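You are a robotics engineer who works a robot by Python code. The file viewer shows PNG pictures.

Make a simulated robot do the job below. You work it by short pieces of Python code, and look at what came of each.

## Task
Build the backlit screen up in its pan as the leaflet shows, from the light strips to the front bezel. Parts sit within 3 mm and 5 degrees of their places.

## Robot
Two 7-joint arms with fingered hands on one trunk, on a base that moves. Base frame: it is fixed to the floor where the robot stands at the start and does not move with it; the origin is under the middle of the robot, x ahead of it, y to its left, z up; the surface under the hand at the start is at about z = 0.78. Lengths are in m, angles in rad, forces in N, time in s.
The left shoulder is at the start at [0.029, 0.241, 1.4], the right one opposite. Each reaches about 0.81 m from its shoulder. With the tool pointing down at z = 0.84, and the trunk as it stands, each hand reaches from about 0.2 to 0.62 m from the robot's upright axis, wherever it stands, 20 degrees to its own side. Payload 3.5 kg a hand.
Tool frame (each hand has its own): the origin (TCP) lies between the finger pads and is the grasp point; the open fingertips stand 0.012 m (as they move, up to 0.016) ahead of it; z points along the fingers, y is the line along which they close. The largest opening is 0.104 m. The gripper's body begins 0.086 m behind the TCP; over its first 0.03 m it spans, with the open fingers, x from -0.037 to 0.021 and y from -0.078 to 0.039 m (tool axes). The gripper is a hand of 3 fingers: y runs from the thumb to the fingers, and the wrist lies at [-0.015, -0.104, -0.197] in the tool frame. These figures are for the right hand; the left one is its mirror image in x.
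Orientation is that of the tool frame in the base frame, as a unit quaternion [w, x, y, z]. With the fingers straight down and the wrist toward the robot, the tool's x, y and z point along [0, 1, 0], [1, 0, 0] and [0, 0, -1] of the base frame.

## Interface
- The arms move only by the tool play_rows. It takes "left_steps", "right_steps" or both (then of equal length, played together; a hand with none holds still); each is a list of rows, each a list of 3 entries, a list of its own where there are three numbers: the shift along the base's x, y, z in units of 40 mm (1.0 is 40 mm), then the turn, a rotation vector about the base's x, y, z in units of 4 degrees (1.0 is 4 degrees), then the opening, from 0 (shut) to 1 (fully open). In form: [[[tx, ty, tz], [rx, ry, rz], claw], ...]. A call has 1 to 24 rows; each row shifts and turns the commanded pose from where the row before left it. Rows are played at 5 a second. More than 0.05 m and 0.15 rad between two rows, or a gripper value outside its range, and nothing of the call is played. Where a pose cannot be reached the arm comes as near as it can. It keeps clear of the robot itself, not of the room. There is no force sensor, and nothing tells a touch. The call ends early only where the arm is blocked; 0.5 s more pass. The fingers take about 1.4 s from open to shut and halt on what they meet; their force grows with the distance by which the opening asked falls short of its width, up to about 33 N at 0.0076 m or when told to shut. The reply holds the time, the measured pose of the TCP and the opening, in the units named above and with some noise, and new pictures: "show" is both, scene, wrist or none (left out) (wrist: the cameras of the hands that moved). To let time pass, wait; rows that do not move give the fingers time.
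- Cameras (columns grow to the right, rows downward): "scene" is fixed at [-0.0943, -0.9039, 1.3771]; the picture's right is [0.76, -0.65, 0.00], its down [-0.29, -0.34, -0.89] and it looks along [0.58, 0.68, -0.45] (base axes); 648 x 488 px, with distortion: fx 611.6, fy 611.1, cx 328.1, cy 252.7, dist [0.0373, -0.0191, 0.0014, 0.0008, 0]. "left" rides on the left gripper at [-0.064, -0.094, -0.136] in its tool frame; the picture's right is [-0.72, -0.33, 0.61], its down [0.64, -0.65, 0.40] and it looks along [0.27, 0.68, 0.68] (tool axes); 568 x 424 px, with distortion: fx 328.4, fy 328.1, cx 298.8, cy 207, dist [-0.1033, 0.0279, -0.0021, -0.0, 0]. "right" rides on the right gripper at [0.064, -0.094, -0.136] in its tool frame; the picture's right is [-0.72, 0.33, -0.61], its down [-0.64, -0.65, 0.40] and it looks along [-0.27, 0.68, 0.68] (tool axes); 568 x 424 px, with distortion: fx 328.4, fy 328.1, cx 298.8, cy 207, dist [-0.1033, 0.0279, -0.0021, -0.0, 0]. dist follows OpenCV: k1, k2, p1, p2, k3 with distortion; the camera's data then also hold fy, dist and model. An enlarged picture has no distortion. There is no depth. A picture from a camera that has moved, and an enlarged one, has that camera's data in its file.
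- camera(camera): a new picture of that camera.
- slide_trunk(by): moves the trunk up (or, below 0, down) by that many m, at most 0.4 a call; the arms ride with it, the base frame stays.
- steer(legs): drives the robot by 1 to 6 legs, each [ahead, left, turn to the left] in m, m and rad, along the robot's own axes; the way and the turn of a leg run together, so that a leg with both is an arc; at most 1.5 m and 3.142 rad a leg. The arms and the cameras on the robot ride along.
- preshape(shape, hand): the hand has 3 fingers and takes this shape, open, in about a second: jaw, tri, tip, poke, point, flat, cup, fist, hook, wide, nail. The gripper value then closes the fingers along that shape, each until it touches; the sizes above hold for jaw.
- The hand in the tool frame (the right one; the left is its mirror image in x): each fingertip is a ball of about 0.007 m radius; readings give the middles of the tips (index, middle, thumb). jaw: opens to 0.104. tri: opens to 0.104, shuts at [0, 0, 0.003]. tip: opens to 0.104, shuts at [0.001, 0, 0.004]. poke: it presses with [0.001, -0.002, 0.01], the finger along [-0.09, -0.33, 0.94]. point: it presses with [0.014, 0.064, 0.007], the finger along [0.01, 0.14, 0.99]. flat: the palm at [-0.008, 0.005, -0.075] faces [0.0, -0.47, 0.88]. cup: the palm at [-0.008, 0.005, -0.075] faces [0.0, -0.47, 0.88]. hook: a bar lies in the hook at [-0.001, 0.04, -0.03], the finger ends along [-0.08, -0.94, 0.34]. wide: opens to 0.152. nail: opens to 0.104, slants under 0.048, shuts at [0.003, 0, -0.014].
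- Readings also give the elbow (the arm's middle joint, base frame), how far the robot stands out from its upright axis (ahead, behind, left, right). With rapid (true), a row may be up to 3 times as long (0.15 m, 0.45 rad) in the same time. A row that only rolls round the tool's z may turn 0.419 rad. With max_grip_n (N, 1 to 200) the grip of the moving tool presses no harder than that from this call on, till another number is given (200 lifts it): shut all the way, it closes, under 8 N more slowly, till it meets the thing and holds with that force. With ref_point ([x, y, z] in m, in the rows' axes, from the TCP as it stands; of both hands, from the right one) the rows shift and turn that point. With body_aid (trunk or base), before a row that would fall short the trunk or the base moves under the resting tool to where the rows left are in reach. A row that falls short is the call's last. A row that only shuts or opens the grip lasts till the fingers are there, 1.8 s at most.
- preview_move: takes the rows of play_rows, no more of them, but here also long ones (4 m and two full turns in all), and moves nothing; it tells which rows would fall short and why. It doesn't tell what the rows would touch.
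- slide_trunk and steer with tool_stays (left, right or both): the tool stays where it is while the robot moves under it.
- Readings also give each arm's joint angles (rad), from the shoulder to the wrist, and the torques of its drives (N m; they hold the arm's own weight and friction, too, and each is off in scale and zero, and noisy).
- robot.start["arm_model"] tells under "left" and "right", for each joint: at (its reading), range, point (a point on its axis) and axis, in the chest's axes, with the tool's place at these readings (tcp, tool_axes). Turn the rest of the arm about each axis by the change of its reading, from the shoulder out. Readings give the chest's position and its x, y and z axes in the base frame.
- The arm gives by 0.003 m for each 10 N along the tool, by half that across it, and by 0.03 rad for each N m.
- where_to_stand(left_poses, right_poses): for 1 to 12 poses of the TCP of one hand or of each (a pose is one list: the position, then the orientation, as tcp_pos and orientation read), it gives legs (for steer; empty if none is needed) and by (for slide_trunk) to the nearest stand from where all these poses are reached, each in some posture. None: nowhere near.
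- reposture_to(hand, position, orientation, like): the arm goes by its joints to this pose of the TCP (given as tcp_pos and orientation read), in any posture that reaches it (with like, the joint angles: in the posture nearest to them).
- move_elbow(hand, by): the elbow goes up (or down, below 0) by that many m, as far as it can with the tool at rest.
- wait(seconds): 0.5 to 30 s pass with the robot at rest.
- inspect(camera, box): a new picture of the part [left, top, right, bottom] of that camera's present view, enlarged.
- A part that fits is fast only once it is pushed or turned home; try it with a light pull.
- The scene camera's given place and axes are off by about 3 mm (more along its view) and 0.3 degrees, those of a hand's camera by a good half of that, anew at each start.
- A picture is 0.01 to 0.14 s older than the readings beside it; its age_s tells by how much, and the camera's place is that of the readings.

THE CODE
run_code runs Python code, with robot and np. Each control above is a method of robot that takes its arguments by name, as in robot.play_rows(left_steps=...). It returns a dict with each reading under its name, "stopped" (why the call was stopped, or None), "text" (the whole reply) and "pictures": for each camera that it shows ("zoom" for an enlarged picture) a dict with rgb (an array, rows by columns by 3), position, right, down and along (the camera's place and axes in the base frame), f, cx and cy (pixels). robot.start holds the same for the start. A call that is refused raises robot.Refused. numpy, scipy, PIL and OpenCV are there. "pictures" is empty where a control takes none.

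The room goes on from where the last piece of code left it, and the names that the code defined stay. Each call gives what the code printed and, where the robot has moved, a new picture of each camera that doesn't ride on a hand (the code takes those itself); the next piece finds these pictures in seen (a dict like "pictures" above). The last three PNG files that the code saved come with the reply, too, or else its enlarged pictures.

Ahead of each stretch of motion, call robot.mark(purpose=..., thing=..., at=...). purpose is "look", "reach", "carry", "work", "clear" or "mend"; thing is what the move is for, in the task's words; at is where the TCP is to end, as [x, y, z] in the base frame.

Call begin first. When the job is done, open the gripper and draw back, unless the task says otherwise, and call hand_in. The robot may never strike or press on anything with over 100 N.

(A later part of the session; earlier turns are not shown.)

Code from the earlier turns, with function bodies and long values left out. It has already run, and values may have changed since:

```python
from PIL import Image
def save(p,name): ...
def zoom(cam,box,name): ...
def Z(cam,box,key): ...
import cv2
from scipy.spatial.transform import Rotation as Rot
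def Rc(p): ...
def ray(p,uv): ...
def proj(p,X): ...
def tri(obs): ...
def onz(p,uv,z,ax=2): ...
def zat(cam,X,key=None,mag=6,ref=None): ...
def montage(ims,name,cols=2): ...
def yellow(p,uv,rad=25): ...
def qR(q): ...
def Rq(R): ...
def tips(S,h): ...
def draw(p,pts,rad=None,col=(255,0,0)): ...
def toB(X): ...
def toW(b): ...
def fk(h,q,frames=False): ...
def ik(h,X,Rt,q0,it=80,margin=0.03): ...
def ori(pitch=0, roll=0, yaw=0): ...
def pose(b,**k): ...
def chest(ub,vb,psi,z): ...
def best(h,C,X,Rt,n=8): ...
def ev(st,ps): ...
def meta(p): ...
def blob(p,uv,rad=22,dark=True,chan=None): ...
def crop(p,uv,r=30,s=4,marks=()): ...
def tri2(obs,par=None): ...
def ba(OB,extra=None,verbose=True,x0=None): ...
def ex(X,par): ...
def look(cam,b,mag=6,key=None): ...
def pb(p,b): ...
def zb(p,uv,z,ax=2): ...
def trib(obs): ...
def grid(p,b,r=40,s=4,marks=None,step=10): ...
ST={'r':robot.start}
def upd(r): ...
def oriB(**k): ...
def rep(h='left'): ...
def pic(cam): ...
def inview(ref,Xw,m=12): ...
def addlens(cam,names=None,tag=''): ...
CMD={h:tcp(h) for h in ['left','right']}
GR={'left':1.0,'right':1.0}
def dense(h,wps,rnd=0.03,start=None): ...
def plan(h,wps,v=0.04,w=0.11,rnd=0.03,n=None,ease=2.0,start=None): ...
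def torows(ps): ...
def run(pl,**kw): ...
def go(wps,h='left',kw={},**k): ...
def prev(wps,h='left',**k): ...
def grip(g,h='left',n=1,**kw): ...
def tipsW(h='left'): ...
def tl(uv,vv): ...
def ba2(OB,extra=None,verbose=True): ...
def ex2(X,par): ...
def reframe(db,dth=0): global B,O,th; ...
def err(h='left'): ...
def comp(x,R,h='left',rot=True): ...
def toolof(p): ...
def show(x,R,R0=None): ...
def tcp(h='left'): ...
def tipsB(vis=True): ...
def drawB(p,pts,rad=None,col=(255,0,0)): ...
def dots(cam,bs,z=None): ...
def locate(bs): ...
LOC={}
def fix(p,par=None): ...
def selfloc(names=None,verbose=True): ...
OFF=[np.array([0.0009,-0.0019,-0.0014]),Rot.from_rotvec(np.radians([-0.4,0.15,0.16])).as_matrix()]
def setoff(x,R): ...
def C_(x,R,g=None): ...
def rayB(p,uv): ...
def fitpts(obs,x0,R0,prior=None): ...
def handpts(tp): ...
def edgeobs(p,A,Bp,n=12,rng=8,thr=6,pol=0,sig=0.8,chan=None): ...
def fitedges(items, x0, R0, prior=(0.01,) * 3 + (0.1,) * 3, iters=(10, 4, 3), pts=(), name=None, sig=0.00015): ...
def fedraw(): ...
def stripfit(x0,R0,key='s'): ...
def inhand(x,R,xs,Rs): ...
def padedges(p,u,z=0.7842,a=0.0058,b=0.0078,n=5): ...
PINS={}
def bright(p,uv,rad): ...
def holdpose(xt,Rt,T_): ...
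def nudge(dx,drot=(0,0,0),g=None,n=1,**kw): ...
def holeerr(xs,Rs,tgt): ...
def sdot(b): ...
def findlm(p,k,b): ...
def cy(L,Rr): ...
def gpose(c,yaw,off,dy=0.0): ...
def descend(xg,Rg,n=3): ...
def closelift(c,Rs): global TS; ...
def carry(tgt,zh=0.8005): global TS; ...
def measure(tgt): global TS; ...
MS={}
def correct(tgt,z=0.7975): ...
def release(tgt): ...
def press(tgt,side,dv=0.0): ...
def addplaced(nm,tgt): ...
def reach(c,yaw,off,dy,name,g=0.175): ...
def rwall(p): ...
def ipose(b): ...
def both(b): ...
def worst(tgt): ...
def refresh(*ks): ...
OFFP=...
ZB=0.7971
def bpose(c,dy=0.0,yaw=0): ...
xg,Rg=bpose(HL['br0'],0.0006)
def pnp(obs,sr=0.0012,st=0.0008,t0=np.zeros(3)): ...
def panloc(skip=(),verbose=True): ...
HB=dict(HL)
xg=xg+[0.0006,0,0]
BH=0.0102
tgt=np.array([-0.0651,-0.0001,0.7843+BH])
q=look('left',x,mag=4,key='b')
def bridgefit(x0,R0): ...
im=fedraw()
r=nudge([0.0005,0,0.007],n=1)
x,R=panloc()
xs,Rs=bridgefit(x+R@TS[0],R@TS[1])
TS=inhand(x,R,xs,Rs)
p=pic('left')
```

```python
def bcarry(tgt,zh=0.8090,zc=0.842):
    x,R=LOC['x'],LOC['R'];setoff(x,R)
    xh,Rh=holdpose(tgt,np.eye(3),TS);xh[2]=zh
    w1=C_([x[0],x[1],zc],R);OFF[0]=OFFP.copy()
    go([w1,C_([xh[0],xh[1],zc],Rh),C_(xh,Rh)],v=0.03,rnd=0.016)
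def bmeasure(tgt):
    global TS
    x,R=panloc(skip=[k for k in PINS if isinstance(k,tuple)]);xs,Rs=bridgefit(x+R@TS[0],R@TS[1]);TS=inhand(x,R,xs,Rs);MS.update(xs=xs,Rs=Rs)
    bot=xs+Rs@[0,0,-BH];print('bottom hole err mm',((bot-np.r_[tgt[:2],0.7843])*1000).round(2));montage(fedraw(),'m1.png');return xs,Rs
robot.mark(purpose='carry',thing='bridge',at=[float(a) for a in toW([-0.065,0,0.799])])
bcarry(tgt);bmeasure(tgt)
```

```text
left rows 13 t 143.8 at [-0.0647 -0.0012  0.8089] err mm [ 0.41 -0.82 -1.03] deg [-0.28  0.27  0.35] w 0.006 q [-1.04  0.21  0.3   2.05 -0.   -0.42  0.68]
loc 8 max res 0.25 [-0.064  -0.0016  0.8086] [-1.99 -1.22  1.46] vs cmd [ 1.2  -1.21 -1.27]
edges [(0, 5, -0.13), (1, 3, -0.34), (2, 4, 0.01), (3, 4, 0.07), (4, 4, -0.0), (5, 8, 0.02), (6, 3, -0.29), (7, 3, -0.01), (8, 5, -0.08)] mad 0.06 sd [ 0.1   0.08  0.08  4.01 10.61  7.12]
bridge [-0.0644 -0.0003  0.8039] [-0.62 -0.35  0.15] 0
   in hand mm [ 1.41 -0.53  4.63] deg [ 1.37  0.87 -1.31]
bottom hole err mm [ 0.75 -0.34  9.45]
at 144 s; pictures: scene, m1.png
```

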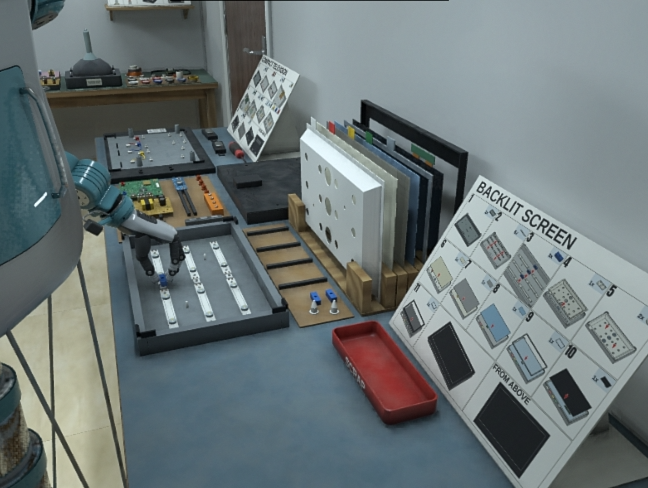

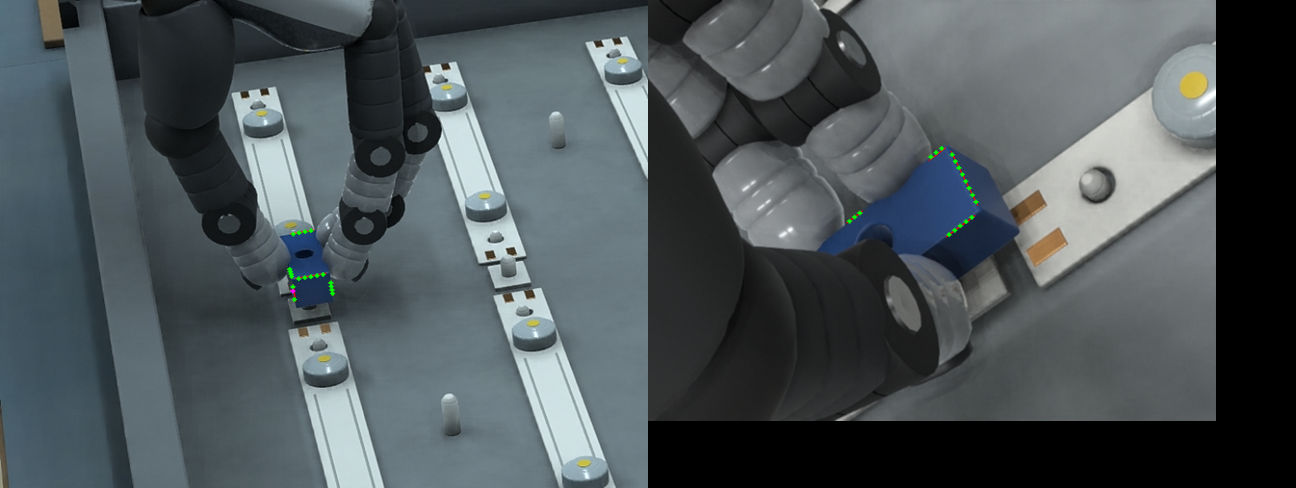

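```python
x0,R0=CMD['left']
go([(x0+[-0.0005,0.0002,-0.002],R0),(x0+[-0.0005,0.0002,-0.0095],R0)],n=3,ease=1,rnd=0.001)
bmeasure(tgt)
```

```text
left rows 3 t 144.7 at [-0.0632 -0.0022  0.8012] err mm [ 2.41 -2.04  0.78] deg [-0.24  0.1   0.23] w 0.0061 q [-1.02  0.2   0.3   2.02 -0.01 -0.4   0.67]
loc 8 max res 0.3 [-0.0647 -0.0016  0.8004] [-1.96 -1.33  1.44] vs cmd [ 0.93 -1.41 -0.05]
edges [(0, 5, -0.02), (1, 4, -0.47), (2, 4, 0.14), (3, 4, 0.02), (4, 4, 0.06), (5, 8, 0.02), (6, 3, -0.13), (7, 3, 0.02), (8, 5, 0.01)] mad 0.04 sd [ 0.07  0.07  0.08  4.32 10.92  5.99]
bridge [-0.0654 -0.0004  0.7967] [ 2.01 -0.48  1.43] 1
   in hand mm [ 1.36 -0.76  3.59] deg [ 3.98  0.8  -0.04]
bottom hole err mm [-0.25  0.11  2.21]
at 145 s; pictures: scene, m1.png
```

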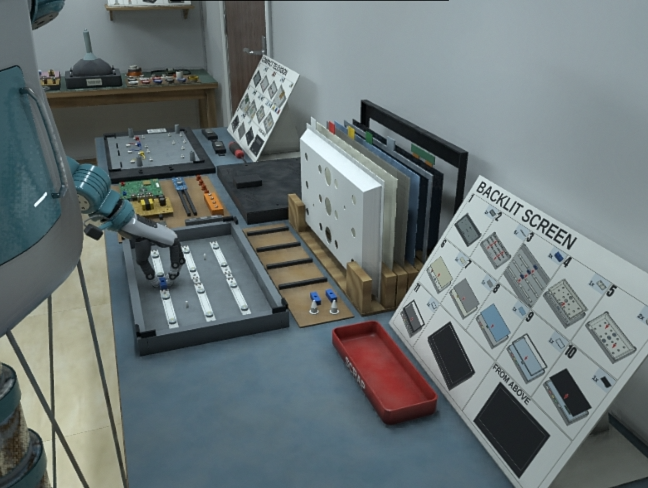

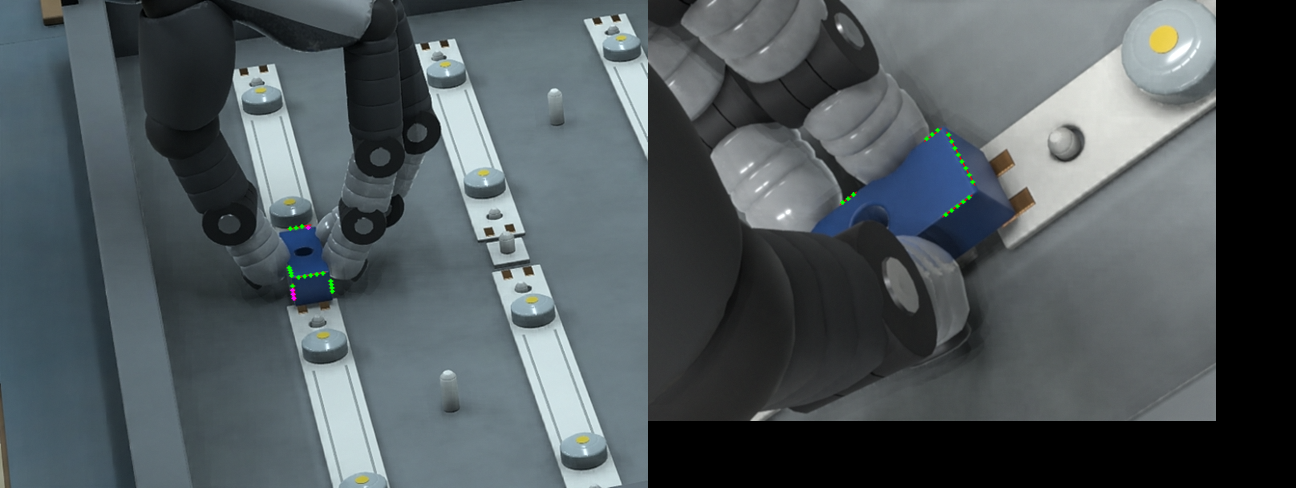

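```python
robot.mark(purpose='work',thing='bridge',at=[float(a) for a in toW([-0.065,0,0.798])])
x0,R0=CMD['left']
r=run({'left':[(x0,R0,0.0),(x0+[0,0,-0.0005],R0,0.0),(x0+[0,0,-0.003],R0,0.0),(x0+[0,0,-0.0055],R0,0.0)]},max_grip_n=14)
bmeasure(tgt)
```

```text
left rows 3 t 145.6 at [-0.0647 -0.0012  0.7981] err mm [ 1.   -1.04  3.15] deg [-0.22  0.02  0.2 ] w 0.0063 q [-1.02  0.2   0.3   2.   -0.01 -0.39  0.67]
loc 8 max res 0.25 [-0.0648 -0.0013  0.798 ] [-1.99 -1.47  1.38] vs cmd [ 0.88 -1.19  3.1 ]
edges [(0, 5, -0.07), (1, 1, -0.6), (2, 4, -0.03), (3, 4, 0.09), (4, 4, 0.03), (5, 7, 0.02), (6, 3, -0.21), (7, 3, -0.01), (8, 5, -0.04)] mad 0.04 sd [ 0.08  0.07  0.08  4.18 10.49  6.22]
bridge [-0.0655 -0.0004  0.7963] [ 3.57 -0.18  2.33] 1
   in hand mm [ 1.07 -0.72  1.63] deg [5.58 1.2  0.91]
bottom hole err mm [-0.36  0.38  1.83]
at 146 s; pictures: scene, m1.png
```

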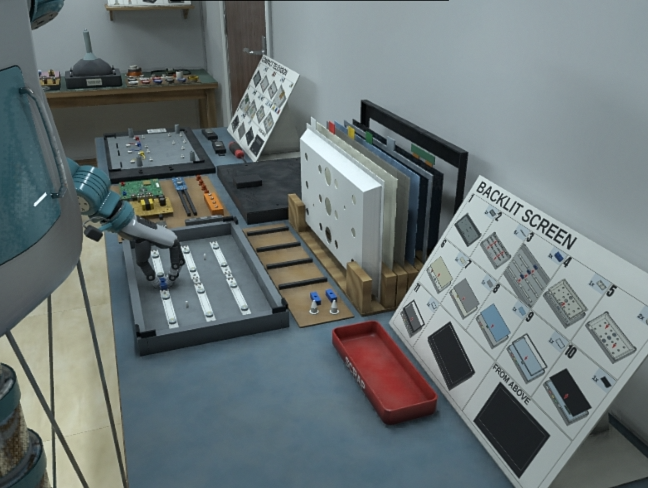

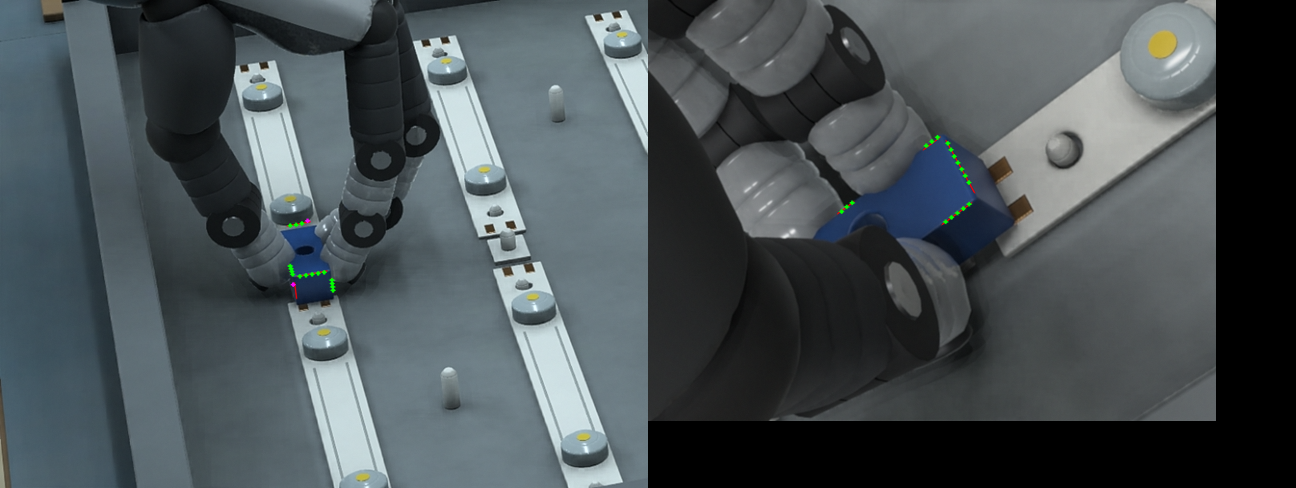

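```python
pa=look('scene',[-0.065,-0.005,0.79],key='a');pl=look('left',[-0.065,-0.012,0.788],mag=6,key='b')
a,b=0.0058,0.016
def box(c,R,a,b,h):
    return [c+R@[sx*a,sy*b,z] for z in(0,-h) for sx,sy in((-1,-1),(1,-1),(1,1),(-1,1))]
bx=box(np.array([-0.0651,-0.0001,0.7945]),np.eye(3),a,b,BH)
i1=crop(pa,pb(pa,[-0.065,-0.003,0.79]),70,5,[pb(pa,q) for q in bx]);i0=crop(pa,pb(pa,[-0.065,-0.003,0.79]),70,5)
montage([i0,i1],'m1.png')
i2=pl['rgb'].copy()
for q in bx:
    uv=pb(pl,q);cv2.drawMarker(i2,(int(uv[0]),int(uv[1])),(255,0,0),cv2.MARKER_CROSS,9,1)
Image.fromarray(i2).resize((1136,848),Image.LANCZOS).save('l.png')
print(ST['r']['text'])
```

```text
time: 145.6
left_tcp_pos: [0.347, 0.0972, 0.7986]
left_orientation: [0.02, 0.814, 0.58, -0.007]
left_grip_width: 0.0063
left_shape: jaw
left_fingertips: [[-0.0056, 0.0087, 0.0036], [0.0105, 0.0096, 0.0036], [-0.0003, -0.0119, 0.0033]]
left_joint angles: [-1.016, 0.201, 0.298, 2.005, -0.014, -0.389, 0.672]
left_joint torques: [-5.55, 1.72, 1.27, 0.55, 0.0, -0.35, 0.01]
left_elbow: [0.0667, 0.2754, 1.1633]
right_tcp_pos: [-0.0933, -0.4857, 0.918]
right_orientation: [0.0, 0.977, 0.214, 0.002]
right_grip_width: 0.1034
right_shape: jaw
right_fingertips: [[0.0061, 0.0577, 0.0034], [-0.0102, 0.059, 0.0044], [0.0003, -0.0595, 0.0024]]
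right_joint angles: [-0.625, 0.251, 0.148, 2.449, 0.045, -1.18, 0.417]
right_joint torques: [-0.82, 2.1, 1.31, 4.89, -0.15, 0.56, -0.02]
right_elbow: [-0.3506, -0.2007, 1.0819]
left joints allow a turn about the tool's z of: [4.887, -0.349]
trunk travel left (down, up): [-0.424, 0.33]
robot x, y, heading: [-0.0292, -0.0834, -0.848]
stands out: [0.333, 0.271, 0.444, 0.378]
chest position: [-0.0188, -0.0965, 1.33]
chest axes: [[0.6593, -0.7502, -0.0494], [0.7512, 0.6601, 0.0007], [0.0321, -0.0376, 0.9988]]
at 146 s; pictures: m1.png, l.png
```

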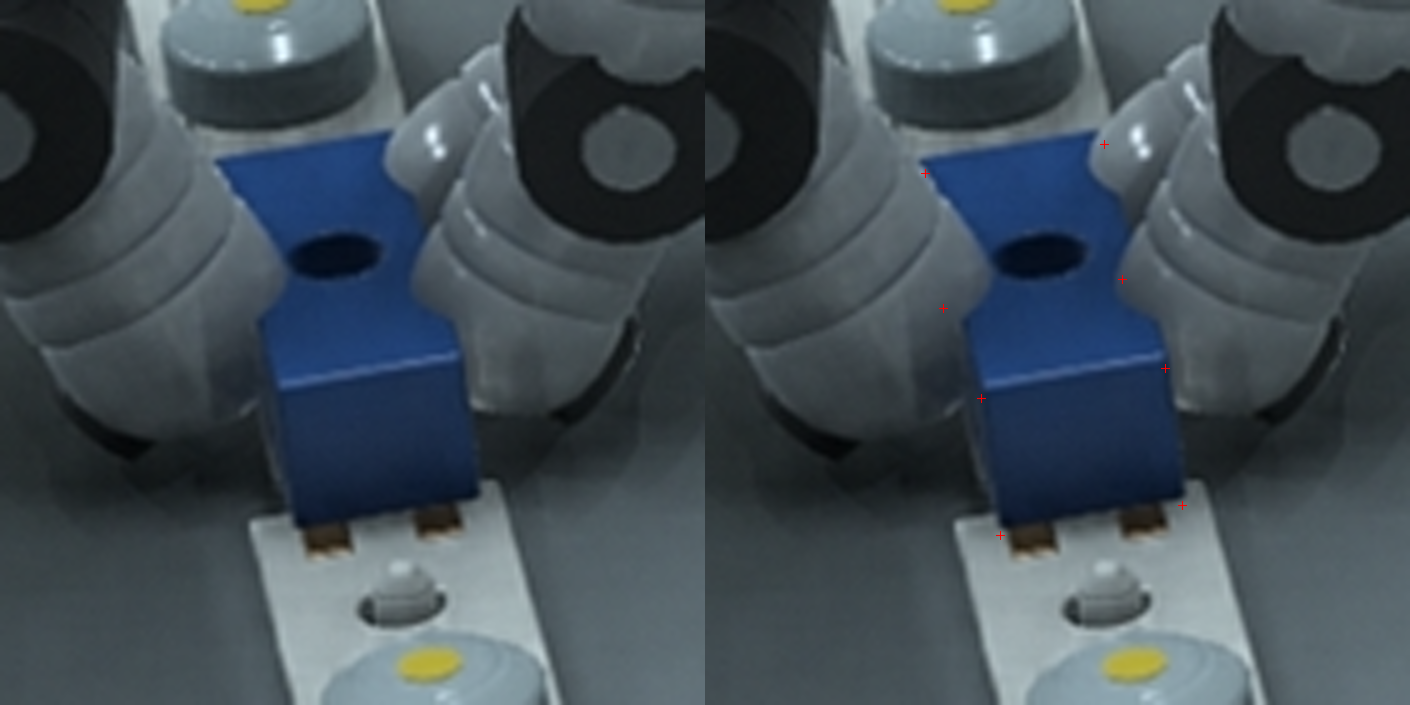

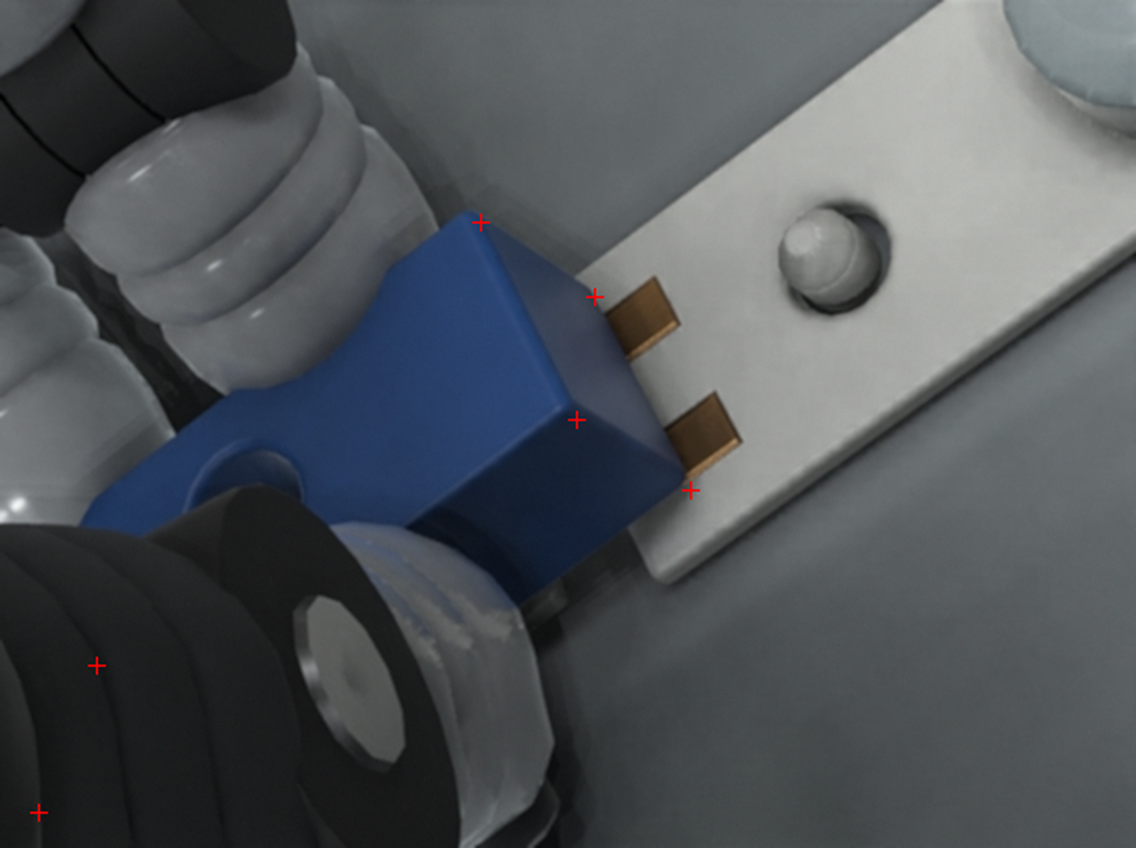

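```python
x0,R0=CMD['left']
r=run({'left':[(x0,R0,0.0),(x0+[0,0,0.004],R0,0.0),(x0+[0,0,0.008],R0,0.0)]},max_grip_n=2)
x,R=panloc(skip=[k for k in PINS if isinstance(k,tuple)])
pa=look('scene',[-0.065,-0.005,0.79],key='a');pl=look('left',[-0.065,-0.012,0.788],mag=6,key='b')
i1=crop(pa,pb(pa,[-0.065,-0.003,0.79]),70,5,[pb(pa,q) for q in bx])
i2=pl['rgb'].copy()
for q in bx:
    uv=pb(pl,q);cv2.drawMarker(i2,(int(uv[0]),int(uv[1])),(255,0,0),cv2.MARKER_CROSS,9,1)
montage([i1,i2],'m1.png');print(ST['r']['left_joint torques'])
```

```text
left rows 2 t 146.4 at [-0.0653 -0.001   0.7994] err mm [ 0.38 -0.84 -3.49] deg [-0.29  0.36  0.19] w 0.0084 q [-1.02  0.2   0.3   2.02 -0.01 -0.4   0.67]
loc 8 max res 0.23 [-0.0651 -0.0008  0.7999] [-1.99 -1.13  1.43] vs cmd [ 0.57 -0.61 -3.05]
[-5.43, 2.67, 3.48, 3.24, -0.32, 0.49, 0.02]
at 146 s; pictures: scene, m1.png
```

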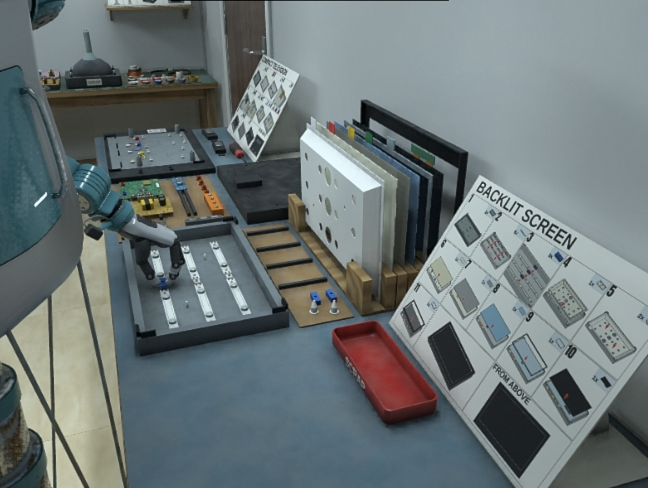

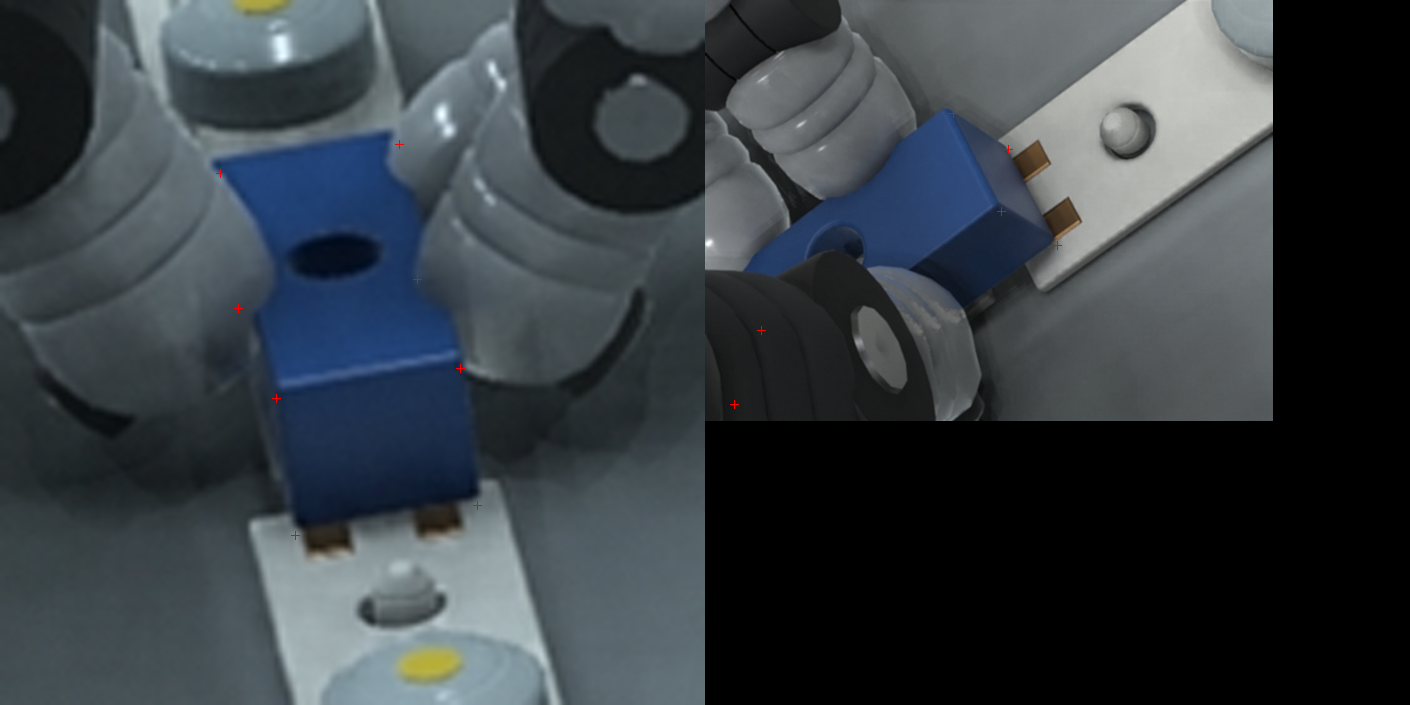

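```python
ims=[]
for k in('br1','br2'):
    pa=look('scene',HB[k],key=k);uv=blob(pa,pb(pa,HB[k]),24,chan=2);print(k,HB[k],None if uv is None else zb(pa,uv,0.7936))
    ims.append(crop(pa,pb(pa,HB[k]+[0,0,-0.003]),70,5,[pb(pa,q) for q in box(HB[k],np.eye(3),a,b,BH)]))
montage(ims,'m1.png')
print(ZB)
```

```text
br1 [ 0.1948 -0.1526  0.7936] [ 0.1974 -0.1524  0.7936]
br2 [ 0.2289 -0.1525  0.7936] [ 0.2288 -0.1526  0.7936]
0.7971
at 146 s; pictures: m1.png
```

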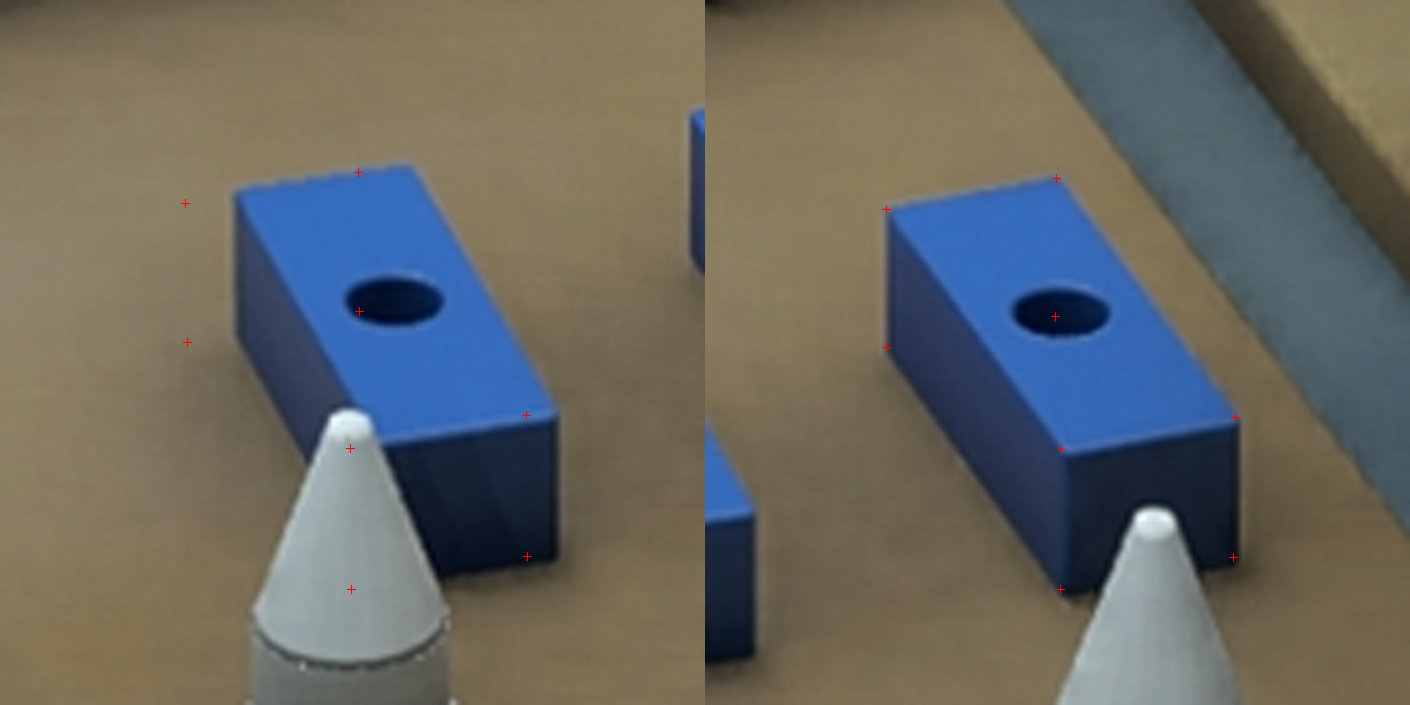

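```python
HB['br1']=np.array([0.1974,-0.1524,0.7936]);PINS.pop((-0.065,0),None)
x,R=LOC['x'],LOC['R'];x0,R0=CMD['left']
Rg=oriB(pitch=1.5,yaw=-1.0);xg=np.array([0.1895,-0.1536,0.809])
robot.mark(purpose='reach',thing='bridge',at=[float(t) for t in toW([xg[0],xg[1],0.798])])
OFF[0]=np.array([0.0018,-0.0018,-0.0017]);OFF[1]=Rot.from_rotvec(np.radians([-0.05,-0.1,0.38])).as_matrix()
ps=plan('left',[(x0+[0,0,0.040],R0,0.30),C_([xg[0],xg[1],0.842],Rg,0.30),C_(xg,Rg,0.30)],v=0.03,rnd=0.016,start=(x0+[0,0,-0.001],R0))
ps=[(x0,R0,0.0)]+[(p_[0],p_[1],max(p_[2],0.2)) for p_ in ps]
r=run({'left':ps})
x,R=panloc()
pa=look('scene',[0.205,-0.155,0.805],key='a')
def prof(pa,x,R,xt,ys=np.arange(-0.04,0.0601,0.005),zs=np.arange(-0.04,0.0151,0.005)):
    im=cv2.resize(pa['rgb'],None,fx=2,fy=2,interpolation=cv2.INTER_CUBIC)
    for y in ys:
        for z in zs:
            uv=pb(pa,x+R@[xt,y,z])*2+0.5;big=(round(y*1000)%10==0 and round(z*1000)%10==0)
            cv2.circle(im,(int(uv[0]),int(uv[1])),2 if big else 1,(255,255,0) if (abs(y)<1e-6 or abs(z)<1e-6) else (255,0,0),-1)
    return im
Image.fromarray(prof(pa,x,R,-0.006)).save('m1.png');print(r['left_fingertips'])
pl=look('left',[0.205,-0.155,0.795],mag=3,key='b');Image.fromarray(pl['rgb']).resize((1136,848),Image.LANCZOS).save('l.png')
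```

```text
left rows 15 t 149.8 at [ 0.1905 -0.1533  0.81  ] err mm [ 2.8  -1.46 -0.65] deg [-0.18  0.14  0.15] w 0.0308 q [-0.09  0.37  0.    1.66 -0.   -0.95  0.62]
loc ['tp1', 'tp2'] max res 0.08 [ 0.1902 -0.1537  0.8099] [-0.17 -1.25 -1.23] vs cmd [ 2.46 -1.93 -0.77]
[[-0.0055, 0.0233, 0.0039], [0.0115, 0.0228, 0.0039], [0.0005, -0.0243, 0.0033]]
at 150 s; pictures: scene, m1.png, l.png
```

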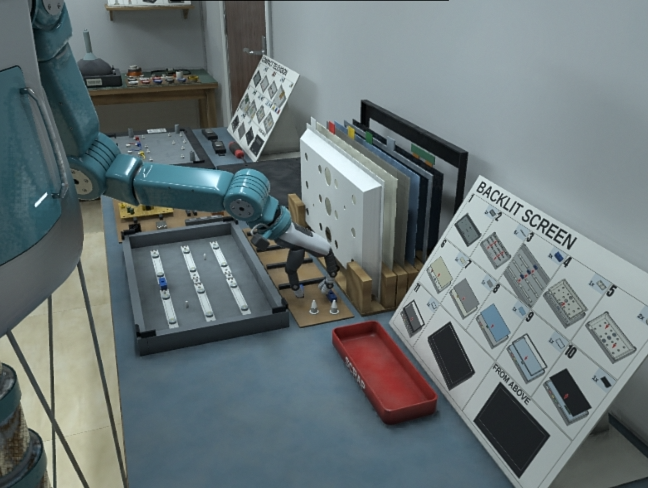

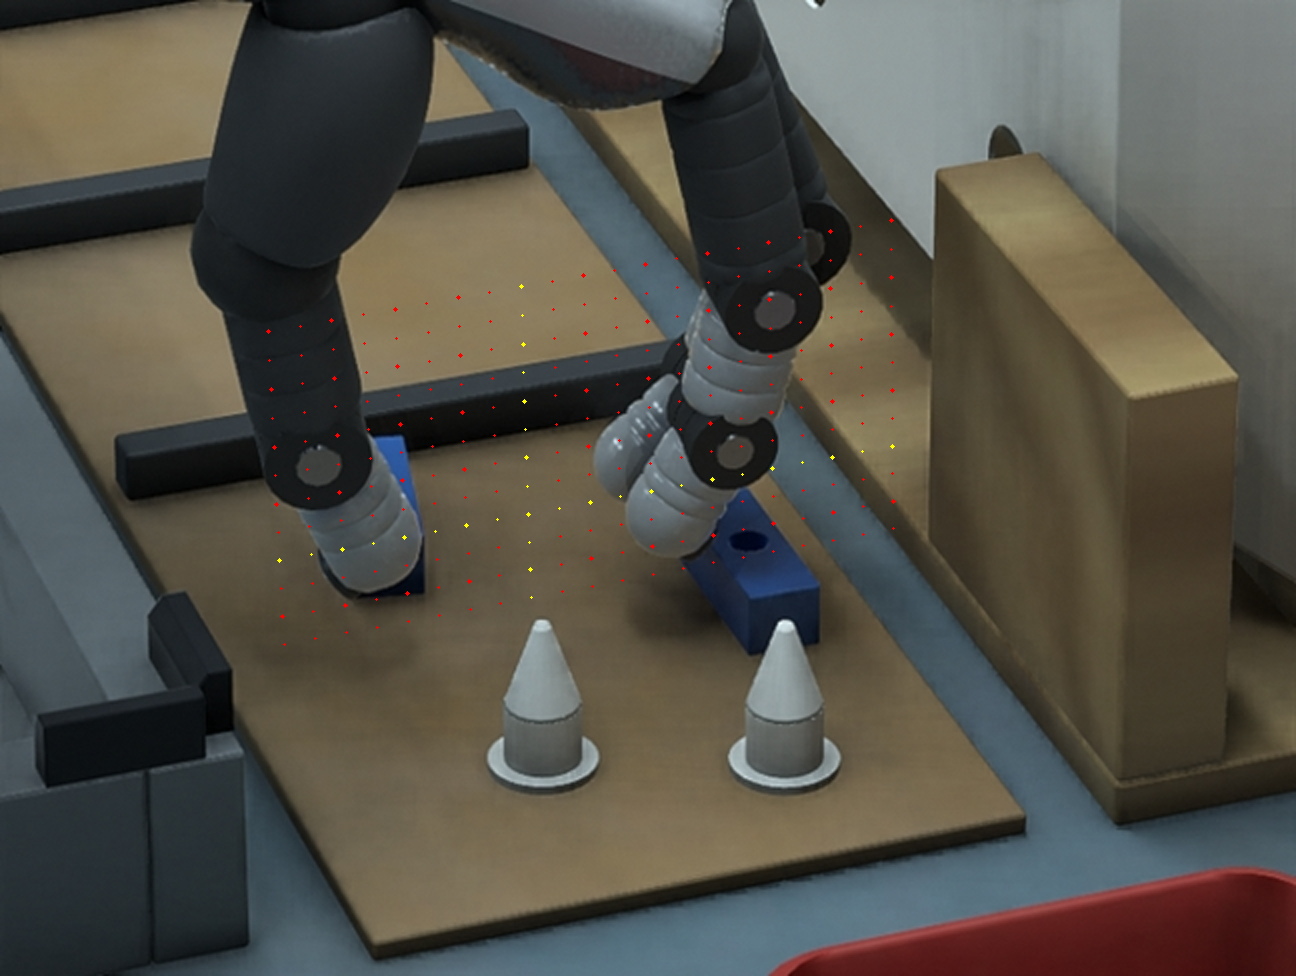

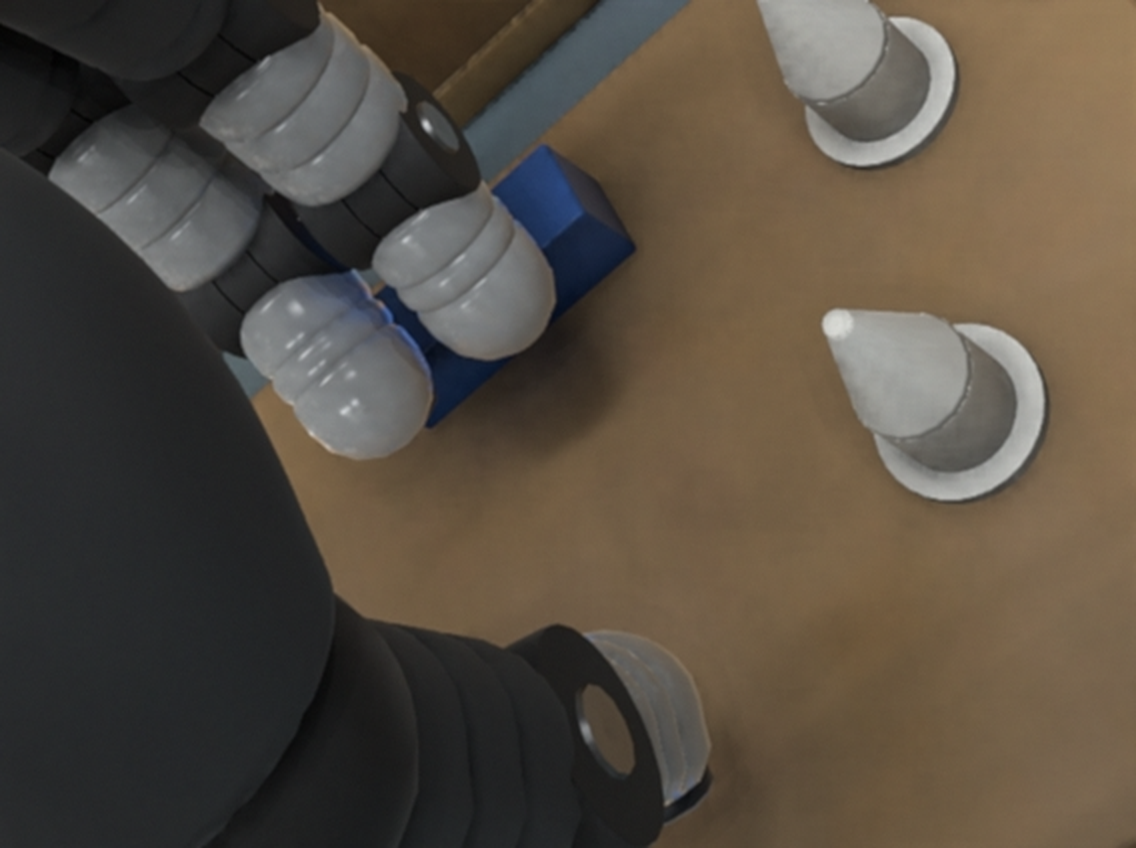

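```python
pa=look('scene',[0.17,-0.15,0.795],key='a')
Image.fromarray(crop(pa,pb(pa,[0.168,-0.15,0.795]),100,5)).save('m1.png')
p=pic('left');Image.fromarray(p['rgb']).resize((1136,848),Image.LANCZOS).save('l.png')
pb_=look('scene',[0.06,-0.08,0.795],mag=2.5,key='c');Image.fromarray(pb_['rgb']).resize((1296,976),Image.LANCZOS).save('s.png')
print(r['text']);print(np.array([q[0] for q in ps]))
```

```text
time: 149.8
left_tcp_pos: [0.5324, -0.1346, 0.8113]
left_orientation: [0.009, 0.828, 0.561, 0.006]
left_grip_width: 0.0308
left_shape: jaw
left_fingertips: [[-0.0055, 0.0233, 0.0039], [0.0115, 0.0228, 0.0039], [0.0005, -0.0243, 0.0033]]
left_joint angles: [-0.086, 0.368, 0.005, 1.662, -0.003, -0.949, 0.625]
left_joint torques: [4.27, 4.02, 2.41, 4.57, -0.36, 0.54, 0.09]
left_elbow: [0.2518, 0.1238, 1.0468]
right_tcp_pos: [-0.0937, -0.4866, 0.9171]
right_orientation: [0.0, 0.977, 0.214, 0.002]
right_grip_width: 0.1034
right_shape: jaw
right_fingertips: [[0.0061, 0.0577, 0.0034], [-0.0102, 0.059, 0.0044], [0.0003, -0.0595, 0.0024]]
right_joint angles: [-0.625, 0.251, 0.148, 2.45, 0.047, -1.182, 0.417]
right_joint torques: [-0.98, 2.43, 1.29, 5.36, -0.16, 0.43, 0.04]
right_elbow: [-0.3506, -0.2007, 1.0819]
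left joints allow a turn about the tool's z of: [2.443, -2.618]
trunk travel left (down, up): [-0.424, 0.33]
robot x, y, heading: [-0.0292, -0.0834, -0.848]
stands out: [0.461, 0.24, 0.432, 0.378]
chest position: [-0.0169, -0.097, 1.3301]
chest axes: [[0.6592, -0.7503, -0.05], [0.7512, 0.66, 0.0], [0.033, -0.0375, 0.9988]]
[[-0.0657 -0.0002  0.8029]
 [-0.0657 -0.0002  0.8019]
 [-0.0657 -0.0002  0.8093]
 [-0.0653 -0.0004  0.8316]
 [-0.0446 -0.0128  0.843 ]
 [-0.019  -0.0281  0.843 ]
 [ 0.0065 -0.0433  0.8431]
 [ 0.032  -0.0586  0.8432]
 [ 0.0576 -0.0739  0.8433]
 [ 0.0831 -0.0892  0.8434]
 [ 0.1087 -0.1045  0.8435]
 [ 0.1342 -0.1198  0.8435]
 [ 0.1597 -0.1351  0.8436]
 [ 0.1844 -0.1498  0.8395]
 [ 0.1877 -0.1518  0.8181]
 [ 0.1877 -0.1518  0.8107]]
at 150 s; pictures: m1.png, l.png, s.png
```

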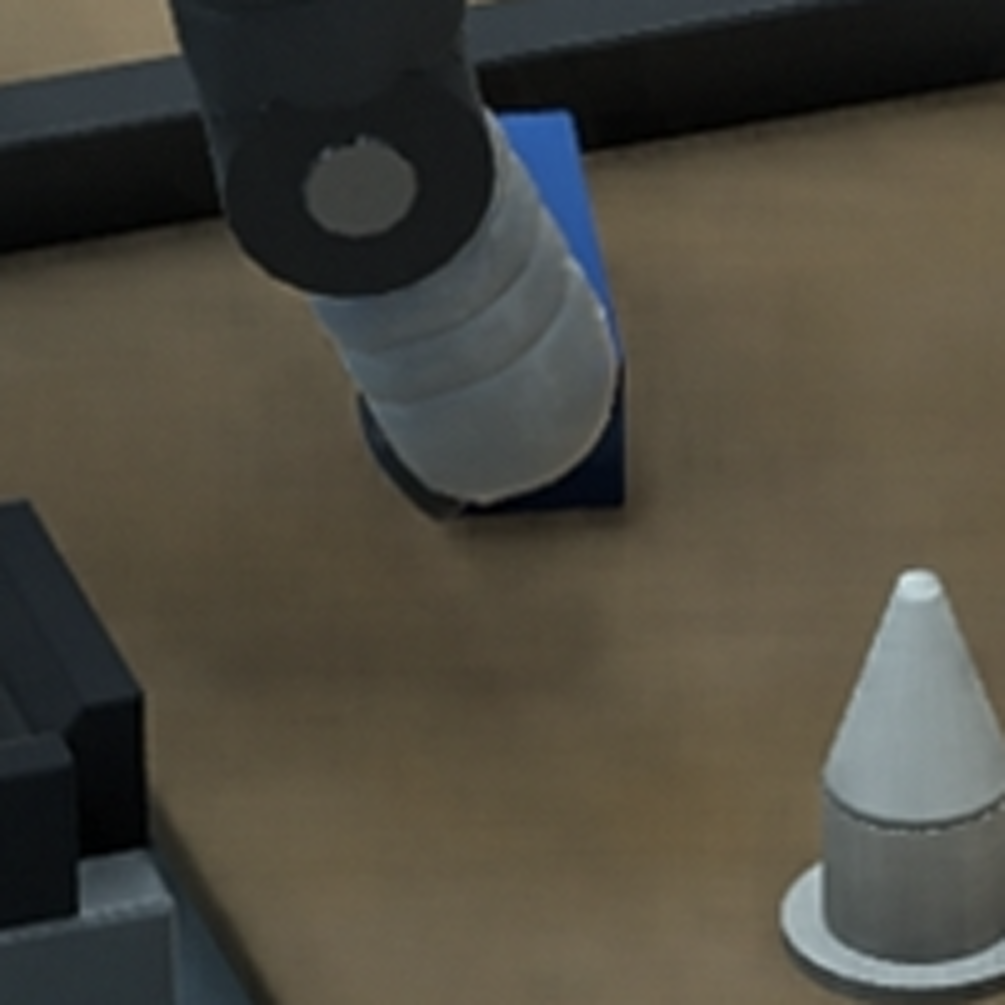

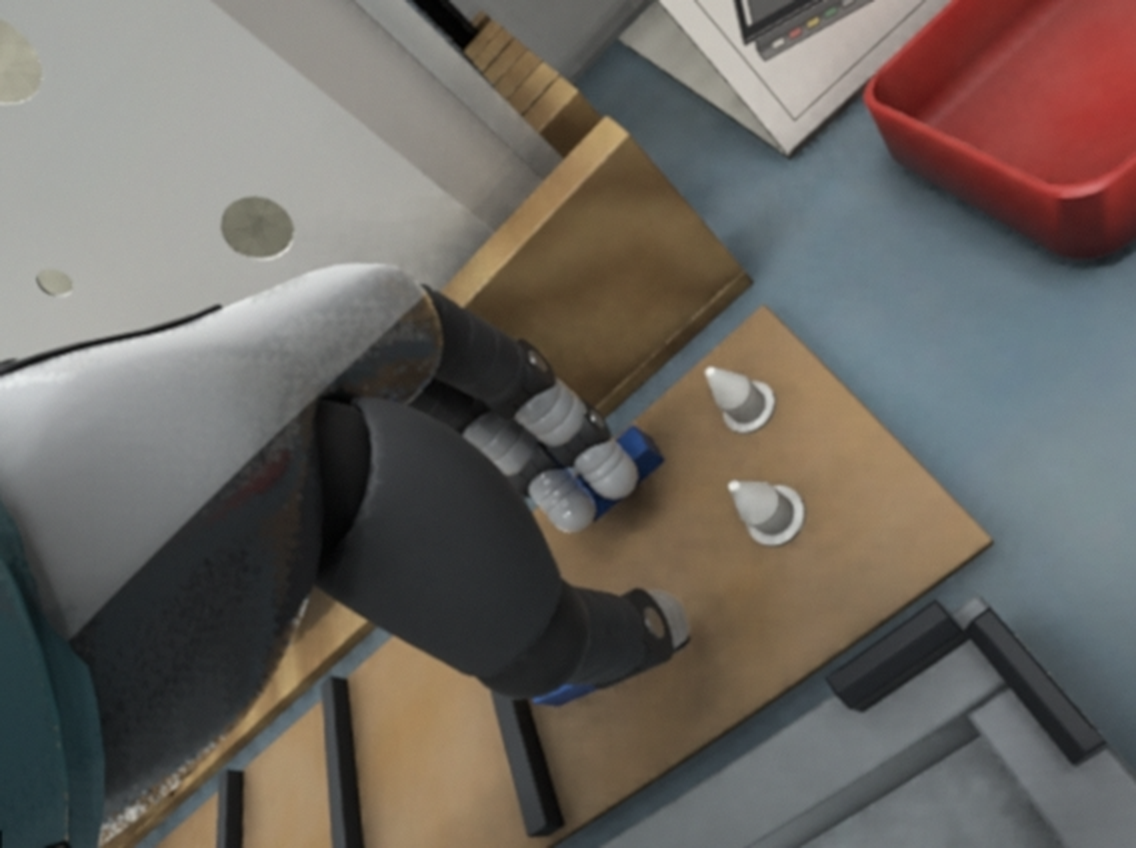

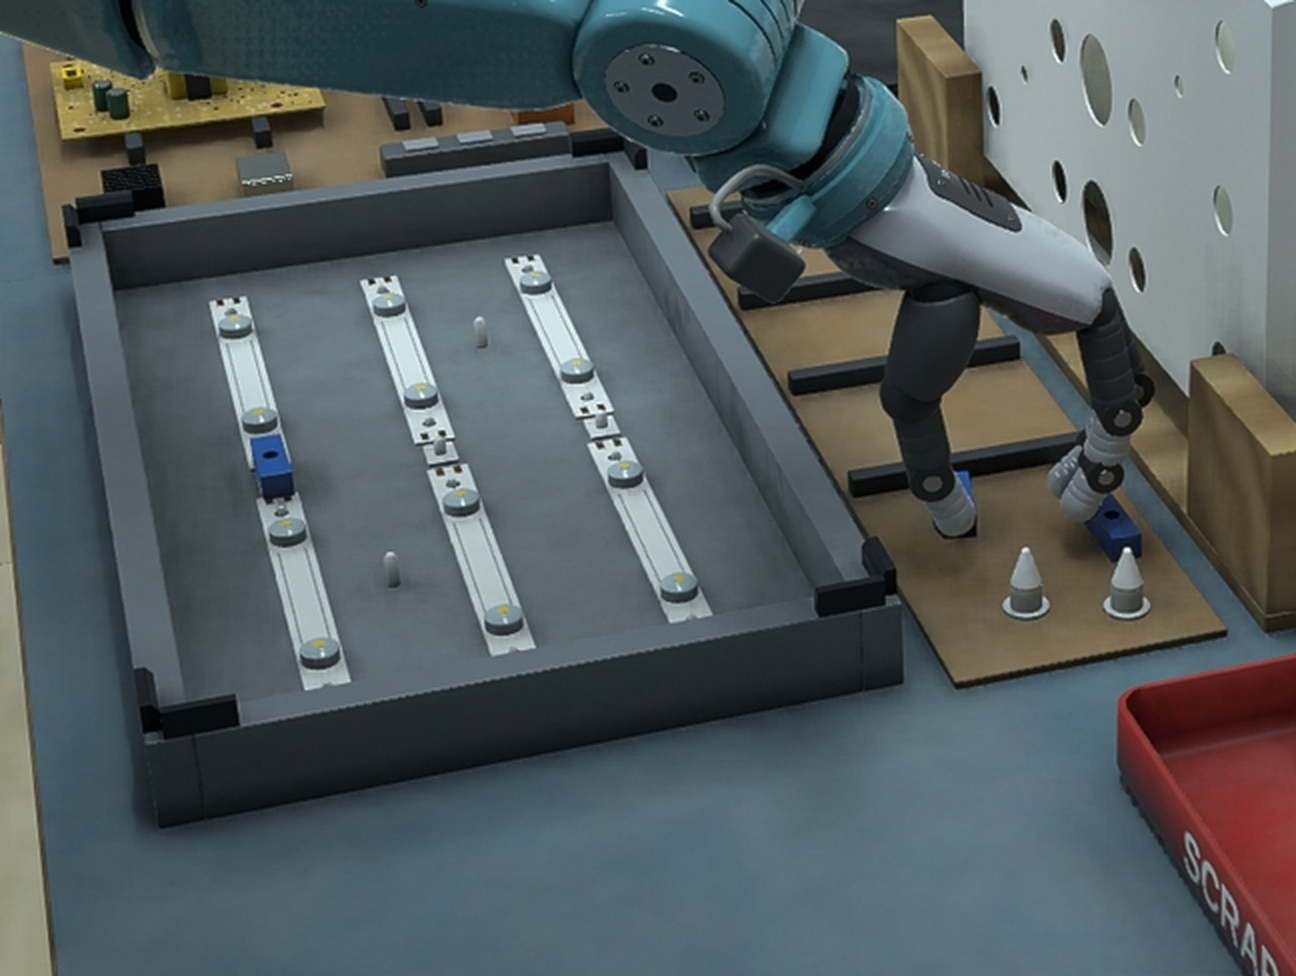

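```python
c0=np.round(pb(pa,[0.168,-0.15,0.795]))
def uncrop(c0,r,s,q):return c0-r+(np.array(q,float)+0.5)/s-0.5
A=zb(pa,uncrop(c0,100,5,(571,112)),0.7936);Bn=zb(pa,uncrop(c0,100,5,(627,365)),0.7936);Cb=zb(pa,uncrop(c0,100,5,(626,505)),0.7832);Db=zb(pa,uncrop(c0,100,5,(470,513)),0.7832);E=zb(pa,uncrop(c0,100,5,(500,115)),0.7936)
print(A,Bn,Cb,Db,E,np.linalg.norm(A-Bn),np.degrees(np.arctan2(-(A-Cb)[0],(A-Cb)[1])),np.degrees(np.arctan2((Cb-Db)[1],(Cb-Db)[0])))
print('rail',zb(pa,uncrop(c0,100,5,(600,148)),0.7832),zb(pa,uncrop(c0,100,5,(1000,96)),0.7832),zb(pa,uncrop(c0,100,5,(10,253)),0.7832), zb(pa,uncrop(c0,100,5,(1000,5)),0.79))
pl=look('left',[0.175,-0.115,0.79],mag=5,key='b');Image.fromarray(pl['rgb']).resize((1136,848),Image.LANCZOS).save('l.png')
pr=pic('right');Image.fromarray(pr['rgb']).save('r.png')
```

```text
[ 0.1882 -0.1015  0.7936] [ 0.1814 -0.1338  0.7936] [ 0.1812 -0.1335  0.7832] [ 0.1716 -0.1311  0.7832] [ 0.1837 -0.1003  0.7936] 0.03302417076278254 -12.206544452551976 -14.092092379171266
rail [ 0.1941 -0.0891  0.7832] [ 0.2212 -0.0914  0.7832] [ 0.1536 -0.0892  0.7832] [ 0.2212 -0.0913  0.79  ]
at 150 s; pictures: l.png, r.png
```

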